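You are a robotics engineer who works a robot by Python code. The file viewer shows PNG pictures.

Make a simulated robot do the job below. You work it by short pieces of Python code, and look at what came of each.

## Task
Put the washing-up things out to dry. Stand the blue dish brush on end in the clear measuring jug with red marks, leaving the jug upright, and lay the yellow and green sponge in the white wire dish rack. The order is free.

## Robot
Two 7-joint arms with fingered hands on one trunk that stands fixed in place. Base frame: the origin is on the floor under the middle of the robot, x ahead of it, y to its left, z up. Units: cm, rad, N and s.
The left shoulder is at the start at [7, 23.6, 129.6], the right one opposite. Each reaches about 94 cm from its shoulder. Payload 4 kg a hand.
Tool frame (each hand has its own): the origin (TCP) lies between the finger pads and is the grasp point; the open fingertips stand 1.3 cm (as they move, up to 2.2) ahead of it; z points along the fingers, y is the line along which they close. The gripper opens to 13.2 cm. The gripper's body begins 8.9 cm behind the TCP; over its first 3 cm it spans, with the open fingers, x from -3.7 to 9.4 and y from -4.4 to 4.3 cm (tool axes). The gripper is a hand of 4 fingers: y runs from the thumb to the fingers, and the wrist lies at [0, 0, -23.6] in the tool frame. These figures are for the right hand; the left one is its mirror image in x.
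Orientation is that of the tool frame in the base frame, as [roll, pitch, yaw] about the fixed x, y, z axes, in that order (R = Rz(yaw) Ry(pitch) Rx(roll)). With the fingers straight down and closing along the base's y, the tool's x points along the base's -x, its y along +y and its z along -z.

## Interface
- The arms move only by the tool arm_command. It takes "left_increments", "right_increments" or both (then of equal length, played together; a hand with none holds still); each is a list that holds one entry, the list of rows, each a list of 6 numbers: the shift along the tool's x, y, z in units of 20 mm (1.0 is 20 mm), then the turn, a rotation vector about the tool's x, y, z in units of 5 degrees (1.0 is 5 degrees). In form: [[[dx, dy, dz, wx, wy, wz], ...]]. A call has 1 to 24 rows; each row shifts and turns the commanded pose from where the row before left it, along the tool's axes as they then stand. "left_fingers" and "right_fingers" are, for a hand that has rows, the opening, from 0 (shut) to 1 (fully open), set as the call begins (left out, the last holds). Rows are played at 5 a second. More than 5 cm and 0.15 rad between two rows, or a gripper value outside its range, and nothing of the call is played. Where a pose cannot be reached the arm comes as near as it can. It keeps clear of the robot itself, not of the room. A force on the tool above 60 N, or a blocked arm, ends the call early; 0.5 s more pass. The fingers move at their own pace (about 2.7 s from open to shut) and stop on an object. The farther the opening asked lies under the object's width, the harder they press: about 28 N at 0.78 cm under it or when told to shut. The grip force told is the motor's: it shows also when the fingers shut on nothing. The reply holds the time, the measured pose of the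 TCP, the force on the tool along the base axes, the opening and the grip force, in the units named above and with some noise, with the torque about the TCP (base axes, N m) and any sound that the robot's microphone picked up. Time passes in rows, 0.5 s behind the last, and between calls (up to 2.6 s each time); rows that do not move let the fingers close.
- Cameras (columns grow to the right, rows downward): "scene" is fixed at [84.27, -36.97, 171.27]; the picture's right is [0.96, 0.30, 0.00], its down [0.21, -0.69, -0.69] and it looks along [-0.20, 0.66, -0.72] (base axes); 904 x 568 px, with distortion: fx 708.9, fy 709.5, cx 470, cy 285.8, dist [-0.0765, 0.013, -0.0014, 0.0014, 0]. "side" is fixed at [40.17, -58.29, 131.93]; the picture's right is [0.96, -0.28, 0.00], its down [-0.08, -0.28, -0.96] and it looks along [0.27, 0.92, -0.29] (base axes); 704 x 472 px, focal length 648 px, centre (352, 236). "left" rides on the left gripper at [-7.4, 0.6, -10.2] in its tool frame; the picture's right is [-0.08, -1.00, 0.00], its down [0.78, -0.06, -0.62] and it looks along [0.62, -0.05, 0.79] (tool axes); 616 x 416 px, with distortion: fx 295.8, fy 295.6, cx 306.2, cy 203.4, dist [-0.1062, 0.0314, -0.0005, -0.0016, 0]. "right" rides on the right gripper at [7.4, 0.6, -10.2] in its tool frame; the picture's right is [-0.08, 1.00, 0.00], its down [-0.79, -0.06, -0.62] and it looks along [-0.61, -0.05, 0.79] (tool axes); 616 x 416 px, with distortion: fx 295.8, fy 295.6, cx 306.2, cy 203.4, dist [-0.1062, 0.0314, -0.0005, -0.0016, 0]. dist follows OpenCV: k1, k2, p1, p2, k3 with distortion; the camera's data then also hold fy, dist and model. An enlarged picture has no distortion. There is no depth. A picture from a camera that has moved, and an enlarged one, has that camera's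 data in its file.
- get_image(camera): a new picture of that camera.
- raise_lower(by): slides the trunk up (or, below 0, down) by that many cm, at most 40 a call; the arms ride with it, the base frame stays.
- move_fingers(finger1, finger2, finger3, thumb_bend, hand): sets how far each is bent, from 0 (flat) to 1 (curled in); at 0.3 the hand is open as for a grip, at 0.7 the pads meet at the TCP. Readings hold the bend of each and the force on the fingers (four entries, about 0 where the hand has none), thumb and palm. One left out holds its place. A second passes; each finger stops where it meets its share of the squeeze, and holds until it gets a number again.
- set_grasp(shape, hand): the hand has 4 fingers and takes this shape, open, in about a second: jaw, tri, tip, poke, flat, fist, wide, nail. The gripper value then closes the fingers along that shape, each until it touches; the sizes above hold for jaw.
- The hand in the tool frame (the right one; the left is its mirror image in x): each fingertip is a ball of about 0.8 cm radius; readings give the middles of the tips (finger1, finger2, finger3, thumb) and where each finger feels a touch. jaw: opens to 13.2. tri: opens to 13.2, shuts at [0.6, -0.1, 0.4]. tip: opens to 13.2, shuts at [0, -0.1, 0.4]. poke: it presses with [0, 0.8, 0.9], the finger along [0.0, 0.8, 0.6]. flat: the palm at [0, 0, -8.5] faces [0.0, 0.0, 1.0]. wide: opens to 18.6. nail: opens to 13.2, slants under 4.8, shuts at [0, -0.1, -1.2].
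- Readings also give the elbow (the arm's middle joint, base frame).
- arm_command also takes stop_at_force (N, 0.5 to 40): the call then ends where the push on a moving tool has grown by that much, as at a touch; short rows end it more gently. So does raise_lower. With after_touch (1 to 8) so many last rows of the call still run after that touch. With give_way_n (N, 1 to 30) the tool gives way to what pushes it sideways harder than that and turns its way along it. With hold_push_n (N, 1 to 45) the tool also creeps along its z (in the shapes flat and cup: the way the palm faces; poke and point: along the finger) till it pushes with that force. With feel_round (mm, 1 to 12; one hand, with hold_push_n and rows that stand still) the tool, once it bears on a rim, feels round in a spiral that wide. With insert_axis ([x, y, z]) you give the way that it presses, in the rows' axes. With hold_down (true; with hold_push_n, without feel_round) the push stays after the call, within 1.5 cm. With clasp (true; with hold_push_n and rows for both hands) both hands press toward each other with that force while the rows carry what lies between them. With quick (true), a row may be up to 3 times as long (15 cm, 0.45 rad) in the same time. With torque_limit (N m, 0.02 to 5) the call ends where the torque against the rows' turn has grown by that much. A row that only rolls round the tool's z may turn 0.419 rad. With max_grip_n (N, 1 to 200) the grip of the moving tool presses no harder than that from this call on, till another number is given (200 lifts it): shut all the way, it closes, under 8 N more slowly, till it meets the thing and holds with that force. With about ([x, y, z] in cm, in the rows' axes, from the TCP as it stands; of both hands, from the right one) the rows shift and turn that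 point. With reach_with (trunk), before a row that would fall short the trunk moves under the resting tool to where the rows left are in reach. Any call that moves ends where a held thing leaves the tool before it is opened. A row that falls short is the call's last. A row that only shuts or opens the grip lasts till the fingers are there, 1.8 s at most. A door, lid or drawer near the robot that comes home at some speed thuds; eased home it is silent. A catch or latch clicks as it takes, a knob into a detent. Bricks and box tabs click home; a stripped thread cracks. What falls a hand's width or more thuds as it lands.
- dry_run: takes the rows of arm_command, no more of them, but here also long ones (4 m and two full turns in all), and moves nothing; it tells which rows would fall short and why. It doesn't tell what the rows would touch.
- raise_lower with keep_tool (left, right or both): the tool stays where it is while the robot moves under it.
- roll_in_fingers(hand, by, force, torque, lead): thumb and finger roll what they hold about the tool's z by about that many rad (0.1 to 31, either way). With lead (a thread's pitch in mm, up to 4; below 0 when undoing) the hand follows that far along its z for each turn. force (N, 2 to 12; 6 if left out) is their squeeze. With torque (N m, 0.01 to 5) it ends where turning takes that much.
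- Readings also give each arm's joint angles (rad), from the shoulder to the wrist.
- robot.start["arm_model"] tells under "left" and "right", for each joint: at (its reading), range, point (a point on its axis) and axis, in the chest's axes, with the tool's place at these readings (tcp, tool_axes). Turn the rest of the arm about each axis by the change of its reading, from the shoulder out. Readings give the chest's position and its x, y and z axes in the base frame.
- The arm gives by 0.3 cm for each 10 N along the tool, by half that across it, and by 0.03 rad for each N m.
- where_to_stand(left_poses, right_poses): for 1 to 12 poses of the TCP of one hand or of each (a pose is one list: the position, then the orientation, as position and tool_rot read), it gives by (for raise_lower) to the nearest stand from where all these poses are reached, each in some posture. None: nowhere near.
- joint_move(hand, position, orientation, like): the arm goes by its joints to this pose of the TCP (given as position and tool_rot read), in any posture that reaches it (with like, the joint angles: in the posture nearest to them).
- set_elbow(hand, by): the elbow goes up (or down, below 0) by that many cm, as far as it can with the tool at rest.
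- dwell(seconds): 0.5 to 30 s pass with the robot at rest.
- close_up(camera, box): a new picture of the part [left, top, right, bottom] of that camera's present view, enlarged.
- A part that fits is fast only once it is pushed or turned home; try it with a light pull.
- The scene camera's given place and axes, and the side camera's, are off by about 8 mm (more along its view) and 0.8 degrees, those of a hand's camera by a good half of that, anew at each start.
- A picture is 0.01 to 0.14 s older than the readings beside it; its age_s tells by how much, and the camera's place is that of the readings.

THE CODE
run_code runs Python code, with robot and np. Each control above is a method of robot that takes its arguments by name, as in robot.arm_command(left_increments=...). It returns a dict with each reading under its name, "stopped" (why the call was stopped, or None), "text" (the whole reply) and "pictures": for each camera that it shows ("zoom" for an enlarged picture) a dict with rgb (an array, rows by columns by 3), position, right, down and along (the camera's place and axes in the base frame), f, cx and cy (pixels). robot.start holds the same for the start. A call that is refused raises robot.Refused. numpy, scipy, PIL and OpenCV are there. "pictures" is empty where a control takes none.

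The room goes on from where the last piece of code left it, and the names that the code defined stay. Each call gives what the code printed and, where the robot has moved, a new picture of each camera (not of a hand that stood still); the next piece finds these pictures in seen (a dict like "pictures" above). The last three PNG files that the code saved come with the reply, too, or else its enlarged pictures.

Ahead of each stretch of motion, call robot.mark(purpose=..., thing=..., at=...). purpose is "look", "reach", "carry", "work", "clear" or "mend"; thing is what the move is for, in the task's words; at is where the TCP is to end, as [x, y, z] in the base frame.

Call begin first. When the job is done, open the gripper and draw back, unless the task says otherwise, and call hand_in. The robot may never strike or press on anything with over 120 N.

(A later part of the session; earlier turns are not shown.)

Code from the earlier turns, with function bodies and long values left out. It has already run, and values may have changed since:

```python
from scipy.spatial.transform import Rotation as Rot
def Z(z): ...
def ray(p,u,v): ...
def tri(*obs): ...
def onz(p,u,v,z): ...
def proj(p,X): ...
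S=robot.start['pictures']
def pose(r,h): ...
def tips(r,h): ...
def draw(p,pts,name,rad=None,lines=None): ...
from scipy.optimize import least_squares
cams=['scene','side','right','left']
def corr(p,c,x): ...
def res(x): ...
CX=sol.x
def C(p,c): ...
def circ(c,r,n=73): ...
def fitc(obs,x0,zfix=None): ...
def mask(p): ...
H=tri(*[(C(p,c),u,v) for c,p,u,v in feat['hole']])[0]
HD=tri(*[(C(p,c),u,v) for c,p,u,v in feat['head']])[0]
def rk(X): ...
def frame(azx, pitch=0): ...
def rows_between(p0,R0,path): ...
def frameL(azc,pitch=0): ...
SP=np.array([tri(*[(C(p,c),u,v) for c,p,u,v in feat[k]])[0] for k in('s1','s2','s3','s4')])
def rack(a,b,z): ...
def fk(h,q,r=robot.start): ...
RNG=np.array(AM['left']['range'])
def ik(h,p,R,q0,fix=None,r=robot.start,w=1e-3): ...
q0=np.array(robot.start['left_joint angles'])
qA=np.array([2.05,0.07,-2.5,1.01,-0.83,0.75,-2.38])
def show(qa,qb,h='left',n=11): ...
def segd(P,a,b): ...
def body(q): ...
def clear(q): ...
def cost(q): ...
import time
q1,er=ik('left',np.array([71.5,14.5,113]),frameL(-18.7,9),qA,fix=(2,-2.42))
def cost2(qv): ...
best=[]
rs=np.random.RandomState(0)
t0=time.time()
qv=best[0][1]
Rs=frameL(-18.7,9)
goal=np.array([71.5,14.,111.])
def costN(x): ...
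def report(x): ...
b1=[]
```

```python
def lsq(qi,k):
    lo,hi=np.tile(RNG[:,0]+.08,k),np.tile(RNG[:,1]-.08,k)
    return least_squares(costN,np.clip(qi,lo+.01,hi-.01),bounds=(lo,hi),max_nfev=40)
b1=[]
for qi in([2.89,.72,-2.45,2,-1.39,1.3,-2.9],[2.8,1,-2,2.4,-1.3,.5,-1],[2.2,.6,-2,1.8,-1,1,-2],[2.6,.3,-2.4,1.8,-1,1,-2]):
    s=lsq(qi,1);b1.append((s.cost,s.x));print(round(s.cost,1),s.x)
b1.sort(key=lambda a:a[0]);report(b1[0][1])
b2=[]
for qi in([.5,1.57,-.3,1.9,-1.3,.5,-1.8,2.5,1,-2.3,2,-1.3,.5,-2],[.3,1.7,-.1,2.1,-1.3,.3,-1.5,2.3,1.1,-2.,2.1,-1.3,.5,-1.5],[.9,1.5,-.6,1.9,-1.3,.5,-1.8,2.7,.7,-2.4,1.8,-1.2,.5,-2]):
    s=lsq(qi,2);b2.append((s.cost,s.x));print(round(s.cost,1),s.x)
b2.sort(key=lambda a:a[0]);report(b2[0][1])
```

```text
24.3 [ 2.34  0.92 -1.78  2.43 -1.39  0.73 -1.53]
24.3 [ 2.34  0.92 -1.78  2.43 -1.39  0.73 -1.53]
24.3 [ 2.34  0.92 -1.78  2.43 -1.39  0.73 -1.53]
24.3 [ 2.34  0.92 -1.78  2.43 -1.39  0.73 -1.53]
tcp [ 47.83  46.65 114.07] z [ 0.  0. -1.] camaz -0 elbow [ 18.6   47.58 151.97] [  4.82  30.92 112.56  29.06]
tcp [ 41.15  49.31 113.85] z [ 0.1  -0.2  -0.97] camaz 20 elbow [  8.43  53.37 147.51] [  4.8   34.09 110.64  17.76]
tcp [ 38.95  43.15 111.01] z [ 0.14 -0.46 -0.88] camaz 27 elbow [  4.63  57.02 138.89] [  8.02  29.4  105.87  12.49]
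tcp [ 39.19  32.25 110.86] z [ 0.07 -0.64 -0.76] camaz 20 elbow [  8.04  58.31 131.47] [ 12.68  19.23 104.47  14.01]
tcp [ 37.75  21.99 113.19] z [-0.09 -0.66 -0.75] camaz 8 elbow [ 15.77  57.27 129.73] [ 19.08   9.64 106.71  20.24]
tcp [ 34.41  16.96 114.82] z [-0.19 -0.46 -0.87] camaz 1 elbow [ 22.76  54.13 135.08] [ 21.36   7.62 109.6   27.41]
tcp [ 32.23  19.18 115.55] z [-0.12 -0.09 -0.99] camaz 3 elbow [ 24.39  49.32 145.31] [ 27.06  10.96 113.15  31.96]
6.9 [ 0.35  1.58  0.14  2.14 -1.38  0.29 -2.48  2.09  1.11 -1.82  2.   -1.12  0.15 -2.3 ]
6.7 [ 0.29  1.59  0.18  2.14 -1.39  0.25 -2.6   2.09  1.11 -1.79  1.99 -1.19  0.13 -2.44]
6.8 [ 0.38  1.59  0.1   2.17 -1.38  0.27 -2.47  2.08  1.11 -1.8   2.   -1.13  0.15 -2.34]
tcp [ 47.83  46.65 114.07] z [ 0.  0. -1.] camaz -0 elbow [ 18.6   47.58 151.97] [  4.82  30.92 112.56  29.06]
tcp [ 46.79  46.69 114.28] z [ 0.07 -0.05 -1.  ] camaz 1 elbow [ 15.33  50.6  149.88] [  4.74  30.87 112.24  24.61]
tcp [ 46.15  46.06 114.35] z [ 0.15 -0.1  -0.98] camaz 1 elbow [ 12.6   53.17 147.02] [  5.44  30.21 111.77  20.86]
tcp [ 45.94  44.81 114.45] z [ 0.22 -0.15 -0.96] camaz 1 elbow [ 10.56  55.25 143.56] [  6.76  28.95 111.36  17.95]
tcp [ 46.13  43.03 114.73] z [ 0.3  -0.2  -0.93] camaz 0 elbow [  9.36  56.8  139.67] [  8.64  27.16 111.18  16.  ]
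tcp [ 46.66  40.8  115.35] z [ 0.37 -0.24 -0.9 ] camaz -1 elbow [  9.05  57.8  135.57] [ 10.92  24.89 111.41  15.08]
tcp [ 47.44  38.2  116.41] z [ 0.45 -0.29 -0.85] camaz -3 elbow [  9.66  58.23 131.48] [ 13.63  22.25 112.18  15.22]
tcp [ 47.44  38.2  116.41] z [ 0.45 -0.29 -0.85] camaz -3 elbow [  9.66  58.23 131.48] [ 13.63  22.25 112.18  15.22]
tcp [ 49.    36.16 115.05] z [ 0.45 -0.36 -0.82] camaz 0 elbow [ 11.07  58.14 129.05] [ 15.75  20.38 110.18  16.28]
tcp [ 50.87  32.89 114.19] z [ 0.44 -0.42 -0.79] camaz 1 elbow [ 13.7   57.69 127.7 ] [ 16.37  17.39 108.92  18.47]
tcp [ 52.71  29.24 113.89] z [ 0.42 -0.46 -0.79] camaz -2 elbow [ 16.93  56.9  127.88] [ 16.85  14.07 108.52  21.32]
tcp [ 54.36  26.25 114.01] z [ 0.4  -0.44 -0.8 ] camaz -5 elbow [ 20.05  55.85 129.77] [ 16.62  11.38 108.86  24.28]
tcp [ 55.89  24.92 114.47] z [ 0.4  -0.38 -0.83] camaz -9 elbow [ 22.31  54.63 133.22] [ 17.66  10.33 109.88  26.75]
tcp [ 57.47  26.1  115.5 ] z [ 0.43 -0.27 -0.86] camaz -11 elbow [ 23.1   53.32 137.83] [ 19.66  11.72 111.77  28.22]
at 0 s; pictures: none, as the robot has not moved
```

```python
goal=np.array([71.5,14.,113.])
def costN(x):
    Q=[q0]+list(x.reshape(-1,7));r=[];pp,Rp,_=fk('left',q0);n=12//(len(Q)-1)
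    for qa,qb in zip(Q[:-1],Q[1:]):
        for t in np.linspace(1/n,1,n):
            p,R,tp,rh,zm,wl=clear(qa+(qb-qa)*t)
            r+=[3*max(0,113.-p[2]),3*max(0,4.8-tp),3*max(0,9-rh),3*max(0,112-zm),6*max(0,13.5-wl)]
            r+=list((p-pp)*.25)+list(Rot.from_matrix(R@Rp.T).as_rotvec()*6);pp,Rp=p,R
    r+=list((goal-pp)*.25/2.5)+list(Rot.from_matrix(Rs@Rp.T).as_rotvec()*6/2.5)
    r+=[20*max(0,Q[-1][1]-.95),20*max(0,2.-Q[-1][0]),20*max(0,Q[-1][2]+2.)]
    return r
lo,hi=np.tile(RNG[:,0]+.13,2),np.tile(RNG[:,1]-.13,2)
s=least_squares(costN,np.clip(b2[0][1],lo+.01,hi-.01),bounds=(lo,hi),max_nfev=80);print(s.cost,s.x);report(s.x)
QV,QE=s.x[:7],s.x[7:]
def eul(R):return [float(v) for v in Rot.from_matrix(R).as_euler('xyz')]
Rr=frameL(45.3,9)
P=[(goal,Rs),([73,13.2,92.2],Rs),([73,13.2,110],Rs),(rack(29,7.8,110),Rr),(rack(29,7.8,94.6),Rr)]
print(robot.where_to_stand(left_poses=[[float(v) for v in p]+eul(R) for p,R in P])['text'])
```

```text
9.114190091782797 [ 0.52  1.65  0.05  2.19 -1.34  0.33 -2.53  2.28  0.98 -1.99  1.81 -1.14  0.29 -2.5 ]
tcp [ 47.83  46.65 114.07] z [ 0.  0. -1.] camaz -0 elbow [ 18.6   47.58 151.97] [  4.82  30.92 112.56  29.06]
tcp [ 46.66  46.74 115.3 ] z [ 0.09 -0.05 -0.99] camaz 2 elbow [ 14.6   50.39 150.43] [  4.77  30.76 113.21  24.24]
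tcp [ 45.9   46.   116.21] z [ 0.17 -0.1  -0.98] camaz 2 elbow [ 11.29  52.82 147.95] [  5.67  29.91 113.52  20.18]
tcp [ 45.61  44.51 117.04] z [ 0.26 -0.16 -0.95] camaz 2 elbow [  8.88  54.83 144.76] [  7.3   28.37 113.78  17.05]
tcp [ 45.75  42.36 118.03] z [ 0.34 -0.21 -0.92] camaz 1 elbow [  7.53  56.4  141.13] [  9.58  26.21 114.26  14.99]
tcp [ 46.19  39.67 119.36] z [ 0.42 -0.26 -0.87] camaz -1 elbow [  7.31  57.49 137.36] [ 12.47  23.57 115.2   14.06]
tcp [ 46.77  36.54 121.16] z [ 0.5  -0.31 -0.81] camaz -4 elbow [  8.21  58.11 133.76] [ 15.75  20.56 116.75  14.28]
tcp [ 46.77  36.54 121.16] z [ 0.5  -0.31 -0.81] camaz -4 elbow [  8.21  58.11 133.76] [ 15.75  20.56 116.75  14.28]
tcp [ 48.99  34.45 119.58] z [ 0.48 -0.43 -0.76] camaz 1 elbow [ 10.46  58.2  130.41] [ 18.02  18.62 114.23  15.81]
tcp [ 51.52  30.78 118.5 ] z [ 0.44 -0.52 -0.73] camaz 1 elbow [ 14.18  57.63 128.78] [ 17.56  15.3  112.62  18.85]
tcp [ 53.89  26.71 117.95] z [ 0.39 -0.55 -0.73] camaz -2 elbow [ 18.41  56.47 129.37] [ 16.59  11.63 111.98  22.68]
tcp [ 56.04  23.69 117.77] z [ 0.36 -0.53 -0.77] camaz -7 elbow [ 22.12  54.83 132.22] [ 16.76   9.02 112.15  26.47]
tcp [ 58.23  23.18 118.13] z [ 0.36 -0.43 -0.83] camaz -11 elbow [ 24.34  52.86 136.93] [ 18.84   8.99 113.31  29.43]
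tcp [ 60.63  26.28 119.83] z [ 0.41 -0.27 -0.87] camaz -13 elbow [ 24.39  50.7  142.78] [ 22.1   12.6  116.19  30.99]
by: 0.0
at 0 s; pictures: scene, side
```

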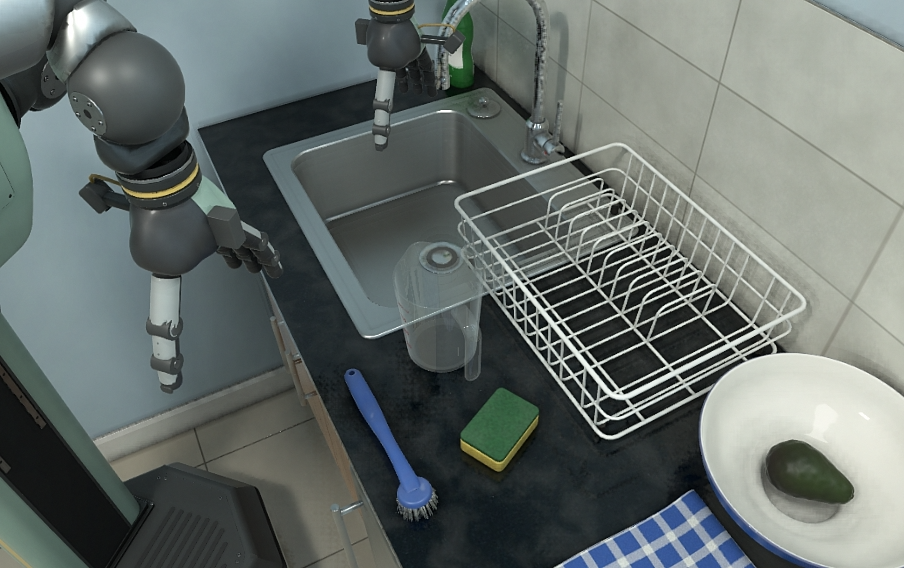

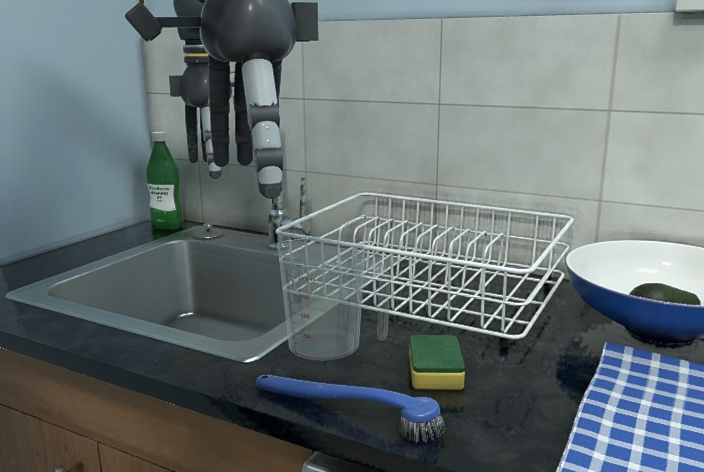

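```python
def brief(r,h):
    print('t',r.get('time'),'stopped',r['stopped'])
    for k in('position','tool_rot','contact_force','torque','opening','grip_force','finger forces','fingertips','joint angles','elbow'):print(' ',k,r.get(h+'_'+k))
    print('  chest',r.get('chest position'))
    print('  ',[l for l in r['text'].split('\n') if not l.startswith(('left_','right_','time','chest','trunk'))])
fl=lambda v:[float(a) for a in v]
robot.mark(purpose='reach',thing='yellow and green sponge',at=[73.1,13.2,92.2])
p,R,_=fk('left',QV)
r=robot.joint_move(hand='left',position=fl(p),orientation=eul(R),like=fl(QV));brief(r,'left')
qn=np.array(r['left_joint angles']);print(qn-QV)
for t in np.linspace(0,1,7):
    q=qn+(QE-qn)*t;print(fk('left',q)[0],np.array(clear(q)[2:]))
```

```text
t 3.1 stopped None
  position [46.75, 36.51, 121.19]
  tool_rot [-2.854, 0.564, 3.076]
  contact_force [0.1, -0.2, -0.1]
  torque [0.01, 0.01, -0.03]
  opening 13.19
  grip_force 0.0
  finger forces [0.0, 0.0, 0.0, 0.0, 0.0, 0.1]
  fingertips [[-2.33, 7.43, 0.56], [0.02, 7.4, 0.52], [2.23, 7.41, 0.5], [0.0, -7.62, 0.41]]
  joint angles [0.538, 1.763, -0.047, 2.21, -1.206, 0.368, -2.505]
  elbow [6.48, 58.09, 136.93]
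  chest [0.33, 0.19, 129.58]
   []
[ 0.02  0.11 -0.09  0.02  0.13  0.04  0.03]
[ 46.52  36.35 121.19] [ 15.95  20.39 116.82  13.3 ]
[ 48.64  35.15 119.6 ] [ 17.31  19.33 114.19  14.21]
[ 51.23  31.88 118.33] [ 16.71  16.42 112.32  17.06]
[ 53.75  27.78 117.65] [ 16.86  12.74 111.51  21.07]
[ 56.01  24.46 117.47] [ 16.48   9.83 111.67  25.31]
[ 58.23  23.55 117.92] [ 18.48   9.37 112.97  28.85]
[ 60.63  26.28 119.83] [ 22.1   12.6  116.19  30.99]
at 3 s; pictures: scene, left, side
```

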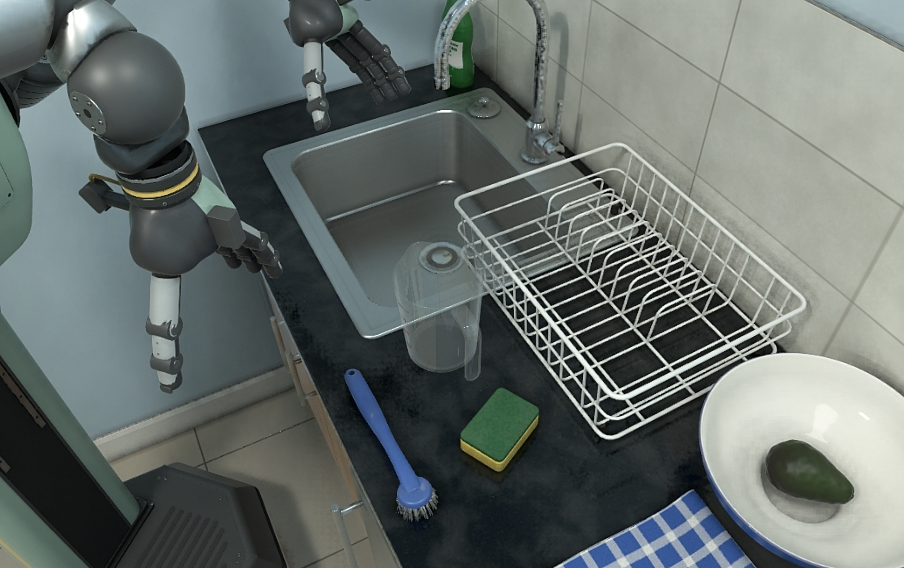

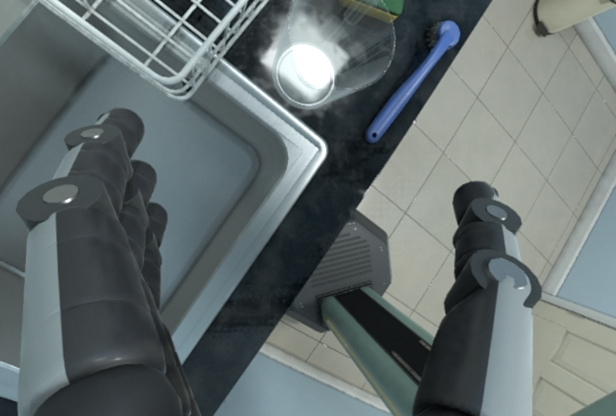

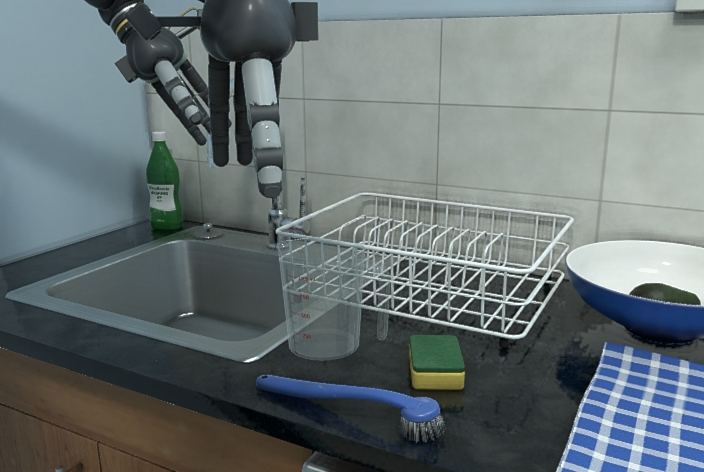

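```python
p,R,_=fk('left',QE)
r=robot.joint_move(hand='left',position=fl(p),orientation=eul(R),like=fl(QE));brief(r,'left')
pl,Rl=pose(r,'left')
for pit in(5,7,9):
    Rs=frameL(-18.7,pit);Rr=frameL(45.3,pit+2)
    path=[([71.5,14.5,111],frameL(-18.7,12)),([73.2,13.1,102],Rs),([73.2,13.1,92.2],Rs),([73,13.2,109],frameL(-10,pit+4)),(rack(30,7.8,109),Rr),(rack(30,7.8,94.6),Rr),(rack(30,7.8,110),Rr)]
    d=robot.dry_run(left_increments=[rows_between(pl,Rl,path)]);print(pit,d['text'])
```

```text
t 7.3 stopped None
  position [60.5, 26.19, 119.76]
  tool_rot [-2.966, 0.483, 2.912]
  contact_force [0.0, -0.8, -0.2]
  torque [0.01, 0.01, 0.01]
  opening 13.19
  grip_force 0.1
  finger forces [0.0, 0.0, 0.1, 0.0, 0.0, 0.0]
  fingertips [[-2.33, 7.43, 0.56], [0.02, 7.4, 0.52], [2.23, 7.41, 0.5], [0.0, -7.62, 0.41]]
  joint angles [2.269, 0.99, -1.957, 1.827, -1.162, 0.281, -2.494]
  elbow [23.93, 50.98, 142.15]
  chest [0.54, 0.14, 129.52]
   []
5 every row is in reach
left fingertips at the last pose, as now bent (base frame): [[67.3, 48.0, 109.9], [65.7, 46.3, 109.6], [64.1, 44.7, 109.3], [76.3, 35.8, 109.7]]
7 every row is in reach
left fingertips at the last pose, as now bent (base frame): [[67.3, 48.0, 110.0], [65.7, 46.3, 109.6], [64.1, 44.7, 109.2], [76.3, 35.8, 109.7]]
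9 every row is in reach
left fingertips at the last pose, as now bent (base frame): [[67.3, 48.0, 110.0], [65.7, 46.4, 109.6], [64.1, 44.8, 109.2], [76.3, 35.8, 109.7]]
at 7 s; pictures: scene, left, side
```

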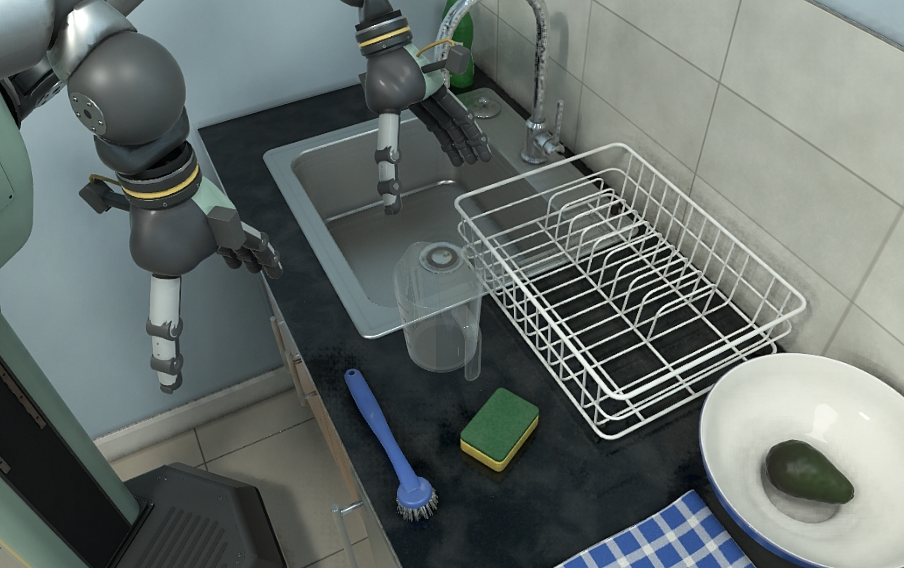

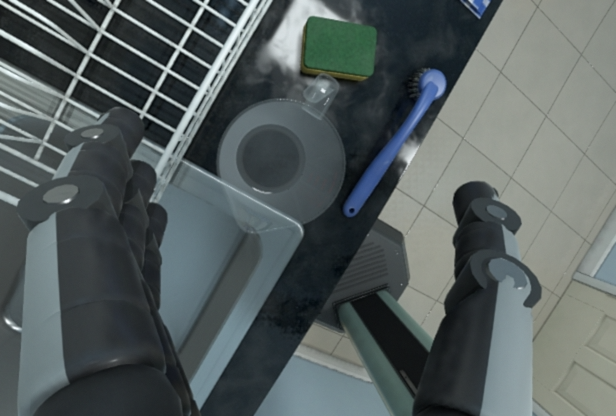

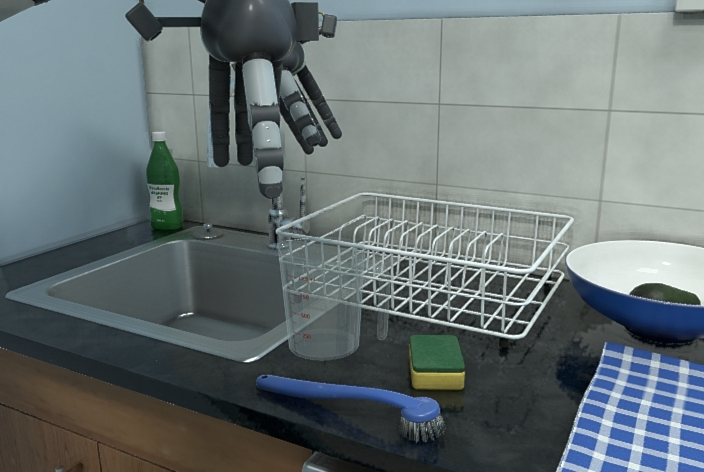

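```python
def CH(p,h):
    # hand-camera correction found at the start, carried along with the hand
    p=dict(Z(p));s=S[h];i=cams.index(h)
    A0=np.array([s['right'],s['down'],s['along']]).T;A=np.array([p['right'],p['down'],p['along']]).T;T=A@A0.T
    R=Rot.from_rotvec(T@CX[6*i:6*i+3]).as_matrix()
    for k in('right','down','along'):p[k]=R@np.array(p[k])
    p['position']=np.array(p['position'])+T@CX[6*i+3:6*i+6];return p
zl=CH(robot.close_up(camera='left',box=[200,0,470,240]),'left')
L=[circ([60.9,25.4,104.7],5.95),circ([60.9,25.4,90],5.0),SP[[0,1,2,3,0]],np.array([H,HD])]
draw(zl,np.array([H,HD,[67.6,18.9,101],[67.5,18.9,92.7]]),'a1.png',lines=L)
```

```text
at 7 s; pictures: a1.png
```

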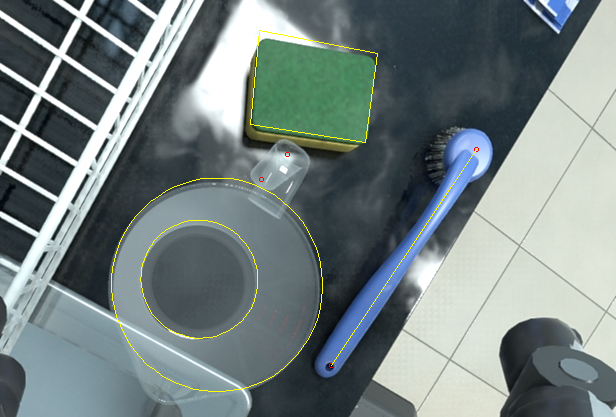

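```python
from scipy.interpolate import PchipInterpolator
def smooth(p0,R0,way,vmax=3.0,wmax=.12,nmin=3,n=None):
    P=np.array([p0]+[np.array(w[0],float) for w in way]);Rs_=[R0]+[w[1] for w in way]
    V=np.array([Rot.from_matrix(R0.T@R).as_rotvec() for R in Rs_])
    d=[max(np.linalg.norm(P[i+1]-P[i])/vmax,Rot.from_matrix(Rs_[i].T@Rs_[i+1]).magnitude()/wmax,1e-3) for i in range(len(way))]
    s=np.r_[0,np.cumsum(d)];fp=PchipInterpolator(s,P);fv=PchipInterpolator(s,V)
    if n is None:n=int(min(24,max(nmin,np.ceil(s[-1])+2)))
    k=np.arange(n)+.5;w=np.minimum(1,np.minimum(k,n-k)/2.2);t=np.cumsum(w)/w.sum()*s[-1]
    return [(fp(a),R0@Rot.from_rotvec(fv(a)).as_matrix()) for a in t]
LAST={'left':r,'right':r}
def plan(h,way,**k):
    p,R=pose(LAST[h],h);path=smooth(p,R,way,**k);rows=rows_between(p,R,path);a=np.array(rows)
    print('rows',len(rows),'max step %.2f cm %.3f rad'%(2*np.linalg.norm(a[:,:3],axis=1).max(),np.radians(5)*np.linalg.norm(a[:,3:],axis=1).max()))
    return rows,path
def go(h,rows,fingers=None,**k):
    kw={h+'_increments':[rows]}
    if fingers is not None:kw[h+'_fingers']=fingers
    r=robot.arm_command(**kw,**k);LAST['left']=LAST['right']=r;brief(r,h);return r
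Rs=frameL(-18.7,5)
rows,path=plan('left',[([69.5,16.5,112.5],frameL(-18,13)),([73.0,13.2,105],frameL(-18.7,7)),([73.1,13.15,99],Rs)])
print(robot.dry_run(left_increments=[rows])['text'])
r=go('left',rows,fingers=0.88)
```

```text
rows 12 max step 3.28 cm 0.072 rad
every row is in reach
left fingertips at the last pose, as now bent (base frame): [[77.8, 19.5, 98.8], [75.6, 20.3, 98.6], [73.5, 21.0, 98.4], [70.8, 6.0, 98.7]]
t 10.8 stopped None
  position [73.24, 13.07, 99.06]
  tool_rot [-3.141, 0.087, 2.817]
  contact_force [0.1, 1.5, -0.9]
  torque [0.0, 0.0, -0.05]
  opening 11.42
  grip_force 0.0
  finger forces [0.0, 0.0, 0.0, 0.0, 0.0, 0.0]
  fingertips [[-2.29, 6.61, 0.47], [0.03, 6.64, 0.53], [2.28, 6.65, 0.54], [0.05, -6.7, 0.3]]
  joint angles [1.763, 0.016, -2.29, 0.679, -1.131, 0.634, -2.697]
  elbow [41.39, 21.81, 134.33]
  chest [0.57, 0.13, 129.57]
   ["left joints allow a turn about the tool's z of: [0.524, -5.934]"]
at 11 s; pictures: scene, left, side
```

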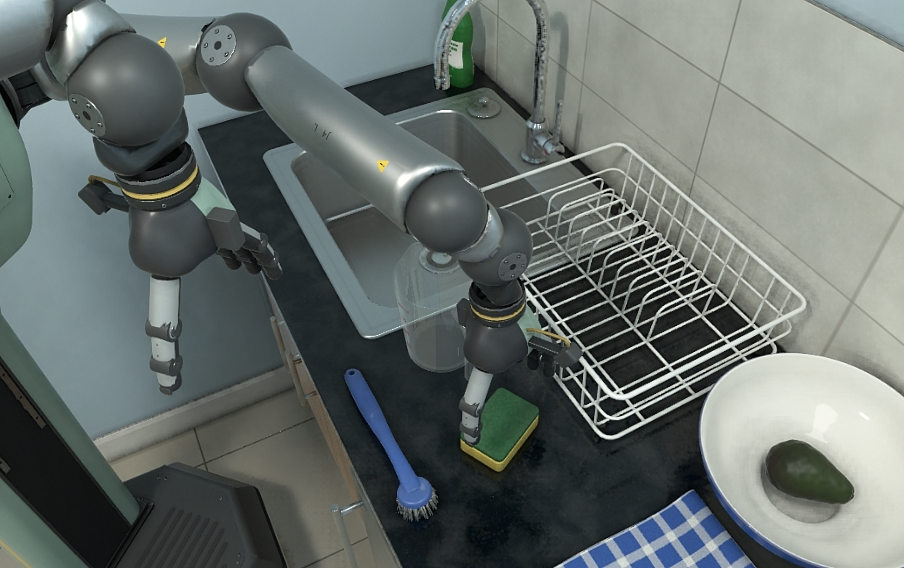

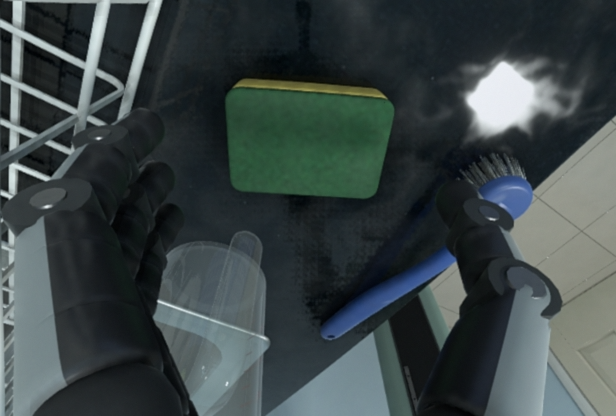

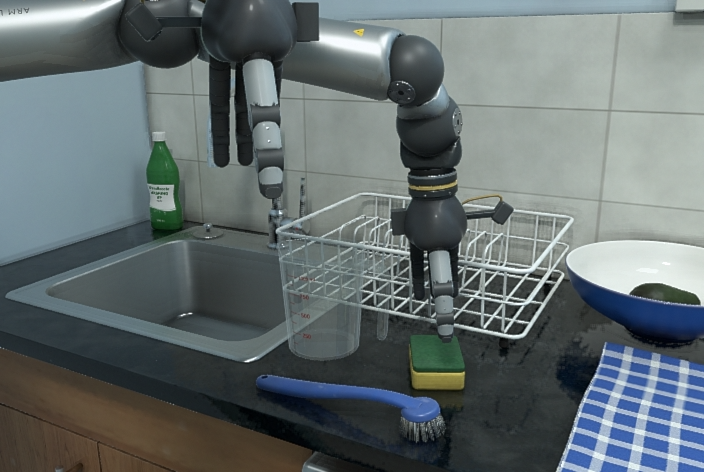

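```python
zs=C(robot.close_up(camera='side',box=[345,190,525,350]),'side')
zc=C(robot.close_up(camera='scene',box=[440,290,620,450]),'scene')
lp=CH(seen['left'],'left')
cs=np.array([onz(lp,u,v,93) for u,v in[(224,86),(397,98),(378,200),(231,191)]]);print(cs,cs.mean(0))
ax=(cs[0]+cs[3]-cs[1]-cs[2])/2;print(np.linalg.norm(ax),np.degrees(np.arctan2(ax[1],ax[0])))
print('handle tip',onz(lp,246,232,92.8))
print([rk(t) for t in tips(r,'left')])
```

```text
[[77.42 16.67 93.  ]
 [74.45  7.56 93.  ]
 [67.94  9.45 93.  ]
 [71.08 18.78 93.  ]] [72.72 13.11 93.  ]
9.70963651731144 71.64157730381636
handle tip [67.44 19.13 92.8 ]
[array([ 9.43, -3.36, 98.79]), array([11.52, -4.34, 98.53]), array([13.54, -5.32, 98.32]), array([  5.7 , -16.34,  98.76])]
at 11 s; pictures: 040_zoom.png, 041_zoom.png
```

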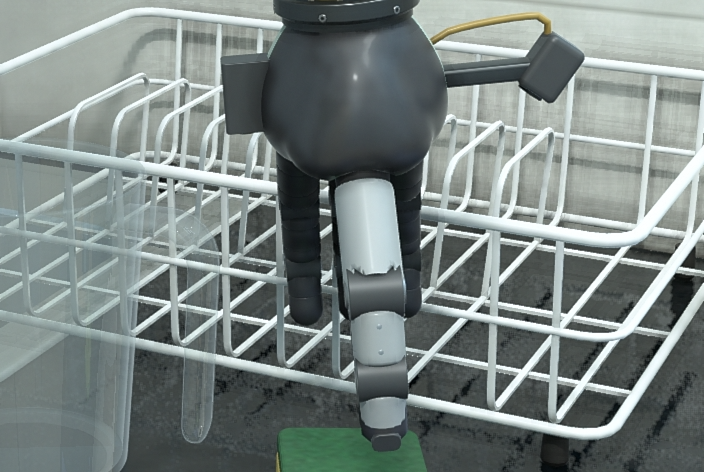

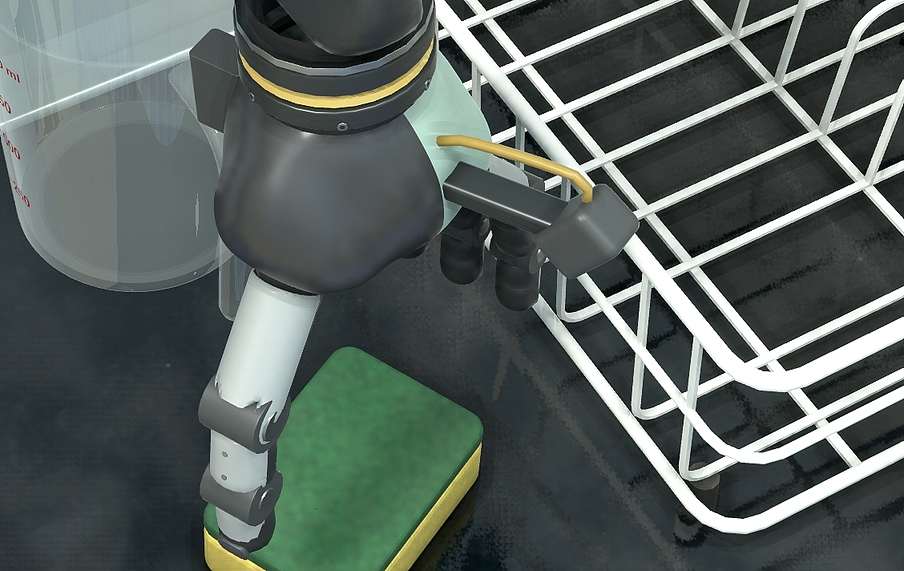

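```python
p,R=pose(r,'left')
for a,b in[((222,57),(190,50)),((227,133),(198,118))]:
    X,er=tri((zs,*a),(zc,*b));print(X,er,R.T@(X-p))
print('block far top',R.T@(onz(zc,216,28,tri((zs,222,57),(zc,190,50))[0][2])-p))
pg=np.array([72.95,13.05,92.1])
for u,v in[(282,140),(309,155),(296,146),(307,170),(270,155)]:
    X=onz(zl,u,v,101);print('handle outer',X,R.T@(X-pg))
```

```text
[ 67.01  14.57 112.36] [0.06 0.06] [  5.2   -0.58 -13.8 ]
[ 67.24  14.58 109.08] [0.01 0.01] [  5.27  -0.49 -10.51]
block far top [  5.02   0.63 -13.79]
handle outer [ 68.52  19.04 101.  ] [ 5.31  4.26 -9.4 ]
handle outer [ 67.32  17.53 101.  ] [ 5.97  2.45 -9.46]
handle outer [ 68.    18.24 101.  ] [ 5.55  3.34 -9.42]
handle outer [ 66.47  17.86 101.  ] [ 6.87  2.49 -9.53]
handle outer [ 67.83  20.   101.  ] [ 6.27  4.94 -9.48]
at 11 s; pictures: none, as the robot has not moved
```

```python
rows,path=plan('left',[([72.9,13.05,92.1],Rs)],vmax=2)
r=go('left',rows)
if not r['stopped'] and np.linalg.norm(r['left_contact_force'])<4:
    r=go('left',[[0]*6]*4,fingers=0.0,max_grip_n=7)
```

```text
rows 6 max step 1.83 cm 0.000 rad
t 12.4 stopped None
  position [72.94, 13.34, 92.15]
  tool_rot [-3.139, 0.087, 2.817]
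  contact_force [1.0, 0.9, 0.5]
  torque [0.0, 0.01, 0.02]
  opening 11.42
  grip_force 0.0
  finger forces [0.1, 0.0, 0.0, 0.1, 0.0, 0.1]
  fingertips [[-2.29, 6.61, 0.47], [0.03, 6.64, 0.53], [2.28, 6.65, 0.54], [0.05, -6.7, 0.3]]
  joint angles [1.646, 0.01, -2.307, 0.644, -1.037, 0.579, -2.665]
  elbow [41.96, 21.56, 130.24]
  chest [0.56, 0.14, 129.57]
   ["left joints allow a turn about the tool's z of: [0.524, -5.934]"]
t 14.7 stopped None
  position [72.94, 13.32, 92.17]
  tool_rot [-3.139, 0.089, 2.817]
  contact_force [-0.5, -0.1, 0.2]
  torque [0.01, -0.05, -0.02]
  opening 7.45
  grip_force 0.0
  finger forces [0.0, 0.0, 0.1, 0.0, 0.1, 0.0]
  fingertips [[-2.31, 4.05, 0.51], [0.03, 4.29, 0.53], [2.33, 4.18, 0.46], [-0.03, -5.7, 0.26]]
  joint angles [1.646, 0.01, -2.307, 0.644, -1.037, 0.579, -2.665]
  elbow [41.96, 21.56, 130.24]
  chest [0.56, 0.14, 129.57]
   ["left joints allow a turn about the tool's z of: [0.524, -5.934]"]
at 15 s; pictures: scene, left, side
```

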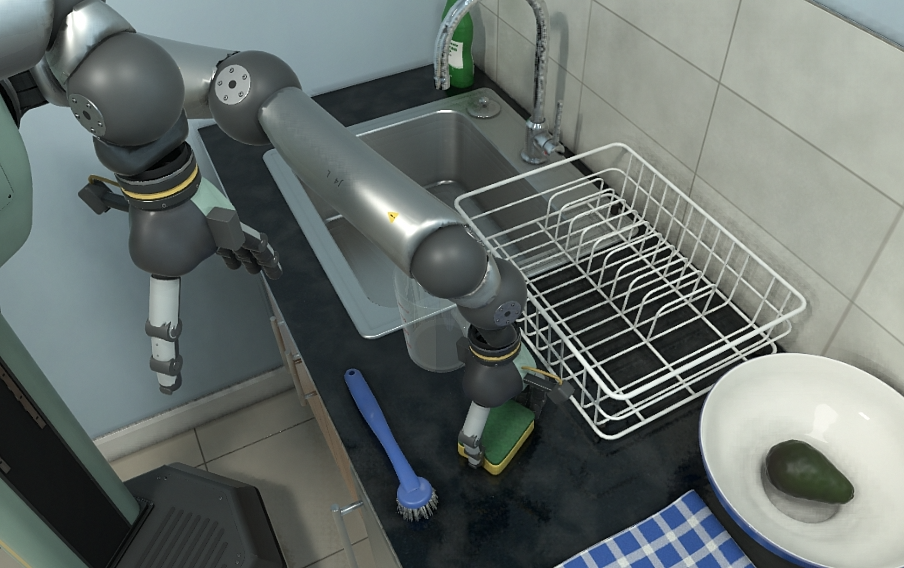

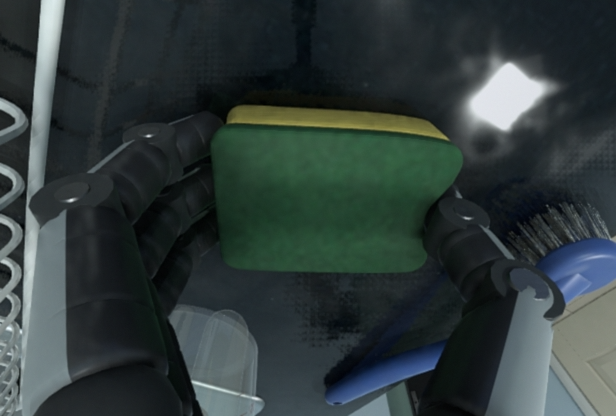

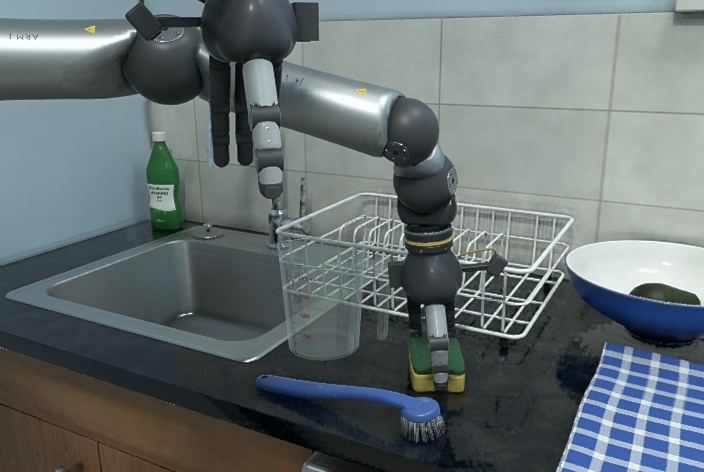

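```python
r=robot.dwell(seconds=0.5);LAST['left']=LAST['right']=r;brief(r,'left');print(r['left_bend'])
zs=robot.close_up(camera='side',box=[385,300,495,400])
zc=robot.close_up(camera='scene',box=[440,380,560,485])
```

```text
t 15.2 stopped None
  position [72.94, 13.32, 92.17]
  tool_rot [-3.139, 0.089, 2.817]
  contact_force [0.4, 0.9, 0.2]
  torque [-0.04, -0.01, 0.0]
  opening 7.14
  grip_force 0.1
  finger forces [0.0, 0.0, 0.1, 0.0, 0.0, 0.0]
  fingertips [[-2.31, 3.77, 0.42], [-0.01, 3.98, 0.48], [2.32, 3.73, 0.5], [-0.03, -5.7, 0.26]]
  joint angles [1.646, 0.01, -2.307, 0.644, -1.037, 0.579, -2.665]
  elbow [41.96, 21.56, 130.24]
  chest [0.56, 0.14, 129.57]
   []
[0.52, 0.51, 0.52, 0.44]
at 15 s; pictures: scene, left, side, 046_zoom.png, 047_zoom.png
```

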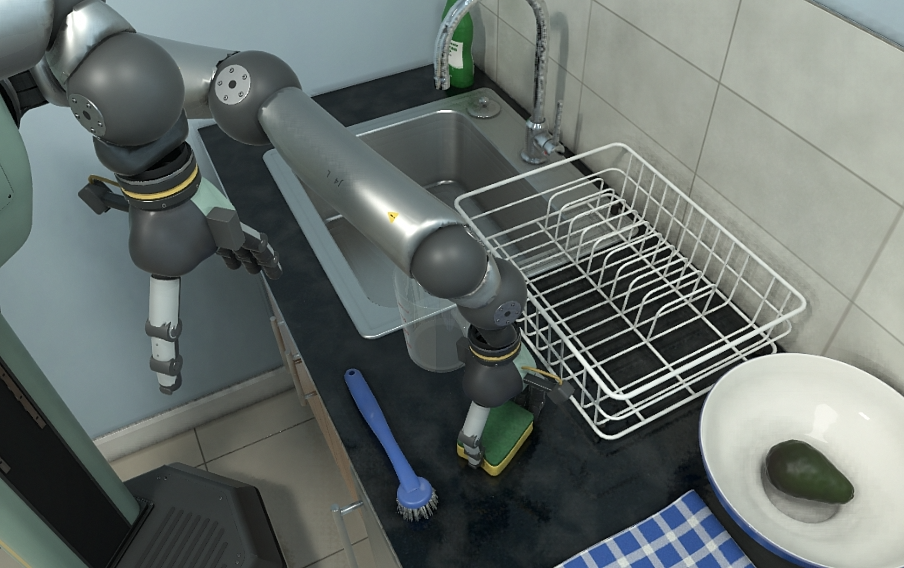

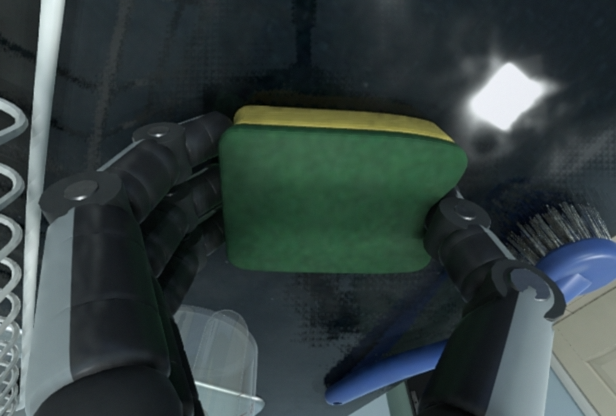

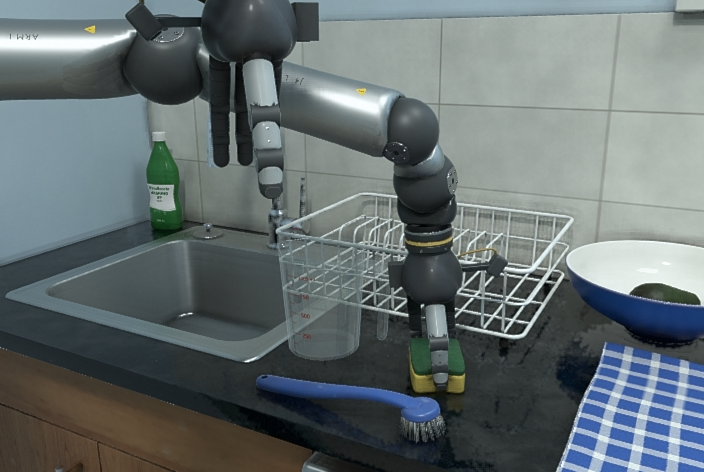

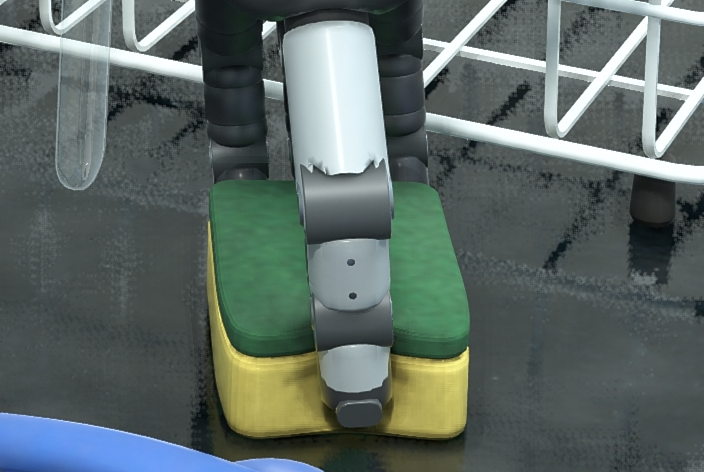

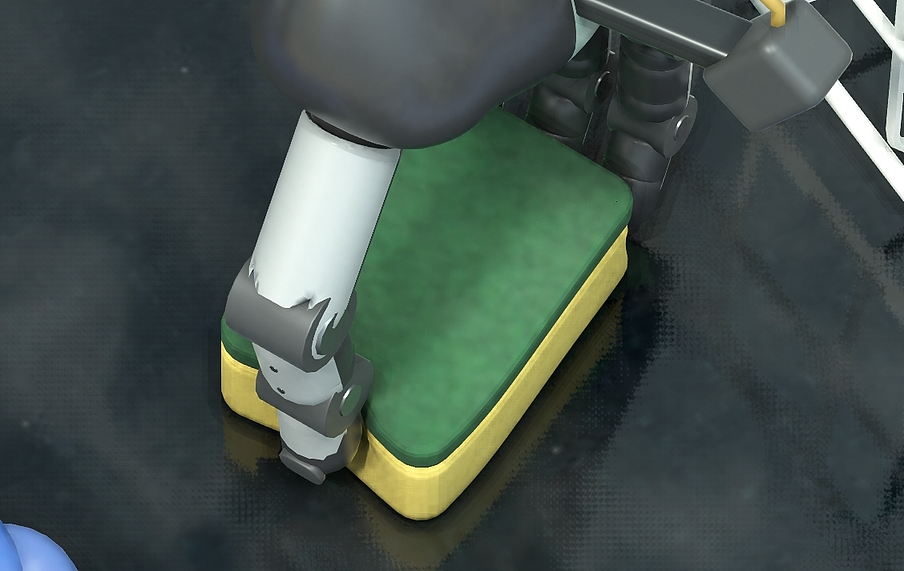

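```python
r=robot.dwell(seconds=1.0);LAST['left']=LAST['right']=r;brief(r,'left');print(r['left_bend'])
```

```text
t 16.2 stopped None
  position [72.94, 13.32, 92.17]
  tool_rot [-3.139, 0.089, 2.817]
  contact_force [-0.2, -0.1, 0.2]
  torque [0.01, -0.01, -0.02]
  opening 6.43
  grip_force 0.0
  finger forces [0.0, 0.0, 0.0, 0.0, 0.0, 0.1]
  fingertips [[-2.27, 3.12, 0.59], [0.03, 3.26, 0.6], [2.26, 3.14, 0.7], [-0.02, -5.75, 0.31]]
  joint angles [1.646, 0.01, -2.307, 0.644, -1.037, 0.579, -2.665]
  elbow [41.96, 21.56, 130.24]
  chest [0.56, 0.14, 129.57]
   []
[0.56, 0.55, 0.55, 0.44]
at 16 s; pictures: scene, left, side
```

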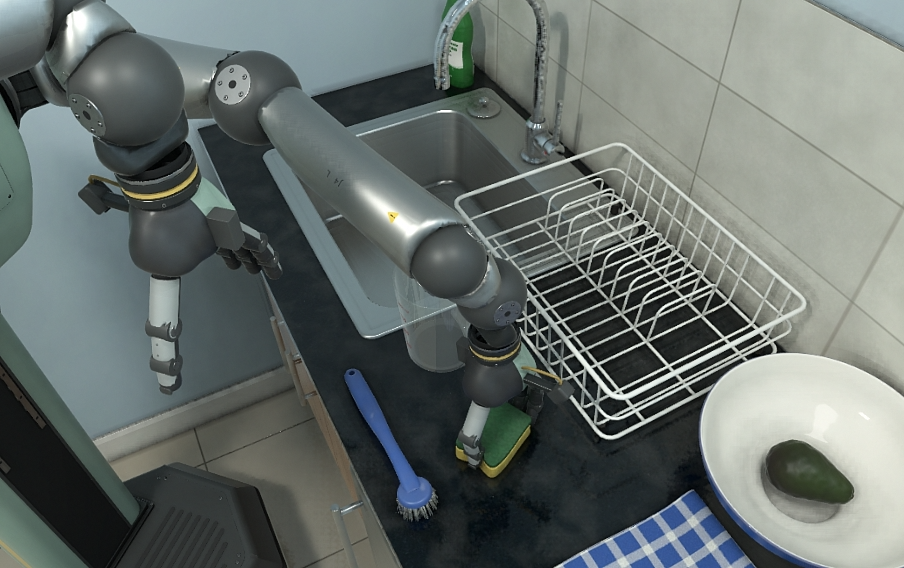

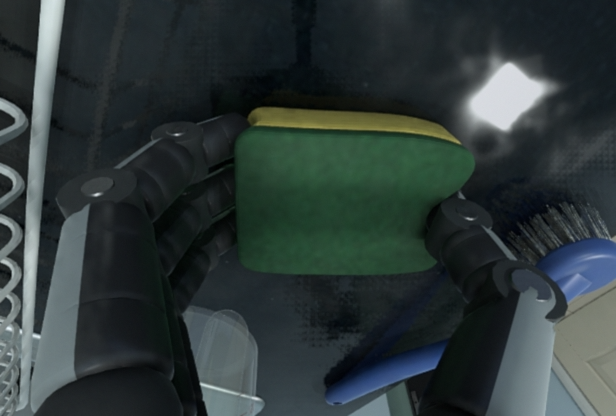

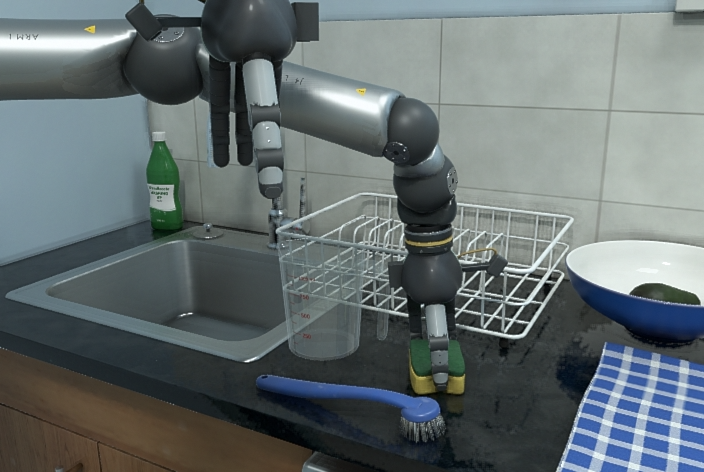

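```python
r=robot.move_fingers(finger1=.55,finger2=.55,finger3=.55,thumb_bend=.44,hand='left');LAST['left']=LAST['right']=r;brief(r,'left')
robot.mark(purpose='carry',thing='yellow and green sponge',at=fl(rack(30,7.8,94.7)))
rows,path=plan('left',[([73.0,13.2,99],Rs),([73.0,13.4,108.5],frameL(-18.7,7))],vmax=2.6)
print(robot.dry_run(left_increments=[rows])['text'])
r=go('left',rows)
```

```text
t 17.2 stopped None
  position [72.93, 13.3, 92.17]
  tool_rot [-3.139, 0.089, 2.817]
  contact_force [0.5, 0.0, -0.2]
  torque [-0.07, 0.02, -0.01]
  opening 8.06
  grip_force 0.1
  finger forces [0.1, 0.1, 0.1, 0.1, 0.1, 0.1]
  fingertips [[-2.3, 3.37, 0.72], [0.05, 3.5, 0.56], [2.38, 3.54, 0.53], [-0.02, -5.75, 0.31]]
  joint angles [1.646, 0.01, -2.307, 0.644, -1.037, 0.579, -2.665]
  elbow [41.96, 21.56, 130.24]
  chest [0.56, 0.14, 129.57]
   []
rows 9 max step 2.40 cm 0.011 rad
every row is in reach
left fingertips at the last pose, as now bent (base frame): [[76.3, 15.7, 108.1], [74.2, 16.6, 107.9], [72.0, 17.3, 107.6], [71.2, 7.8, 108.1]]
t 19.4 stopped None
  position [72.94, 13.42, 108.45]
  tool_rot [3.135, 0.114, 2.811]
  contact_force [0.0, 0.0, 0.4]
  torque [0.03, 0.04, 0.01]
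  opening 8.04
  grip_force 0.1
  finger forces [0.0, 0.0, 0.0, 0.0, 0.0, 0.0]
  fingertips [[-2.3, 3.37, 0.72], [0.05, 3.5, 0.56], [2.38, 3.54, 0.53], [-0.02, -5.75, 0.31]]
  joint angles [1.941, 0.038, -2.302, 0.768, -1.199, 0.712, -2.698]
  elbow [40.18, 22.29, 140.29]
  chest [0.57, 0.13, 129.57]
   ["left joints allow a turn about the tool's z of: [0.524, -5.934]"]
at 19 s; pictures: scene, left, side
```

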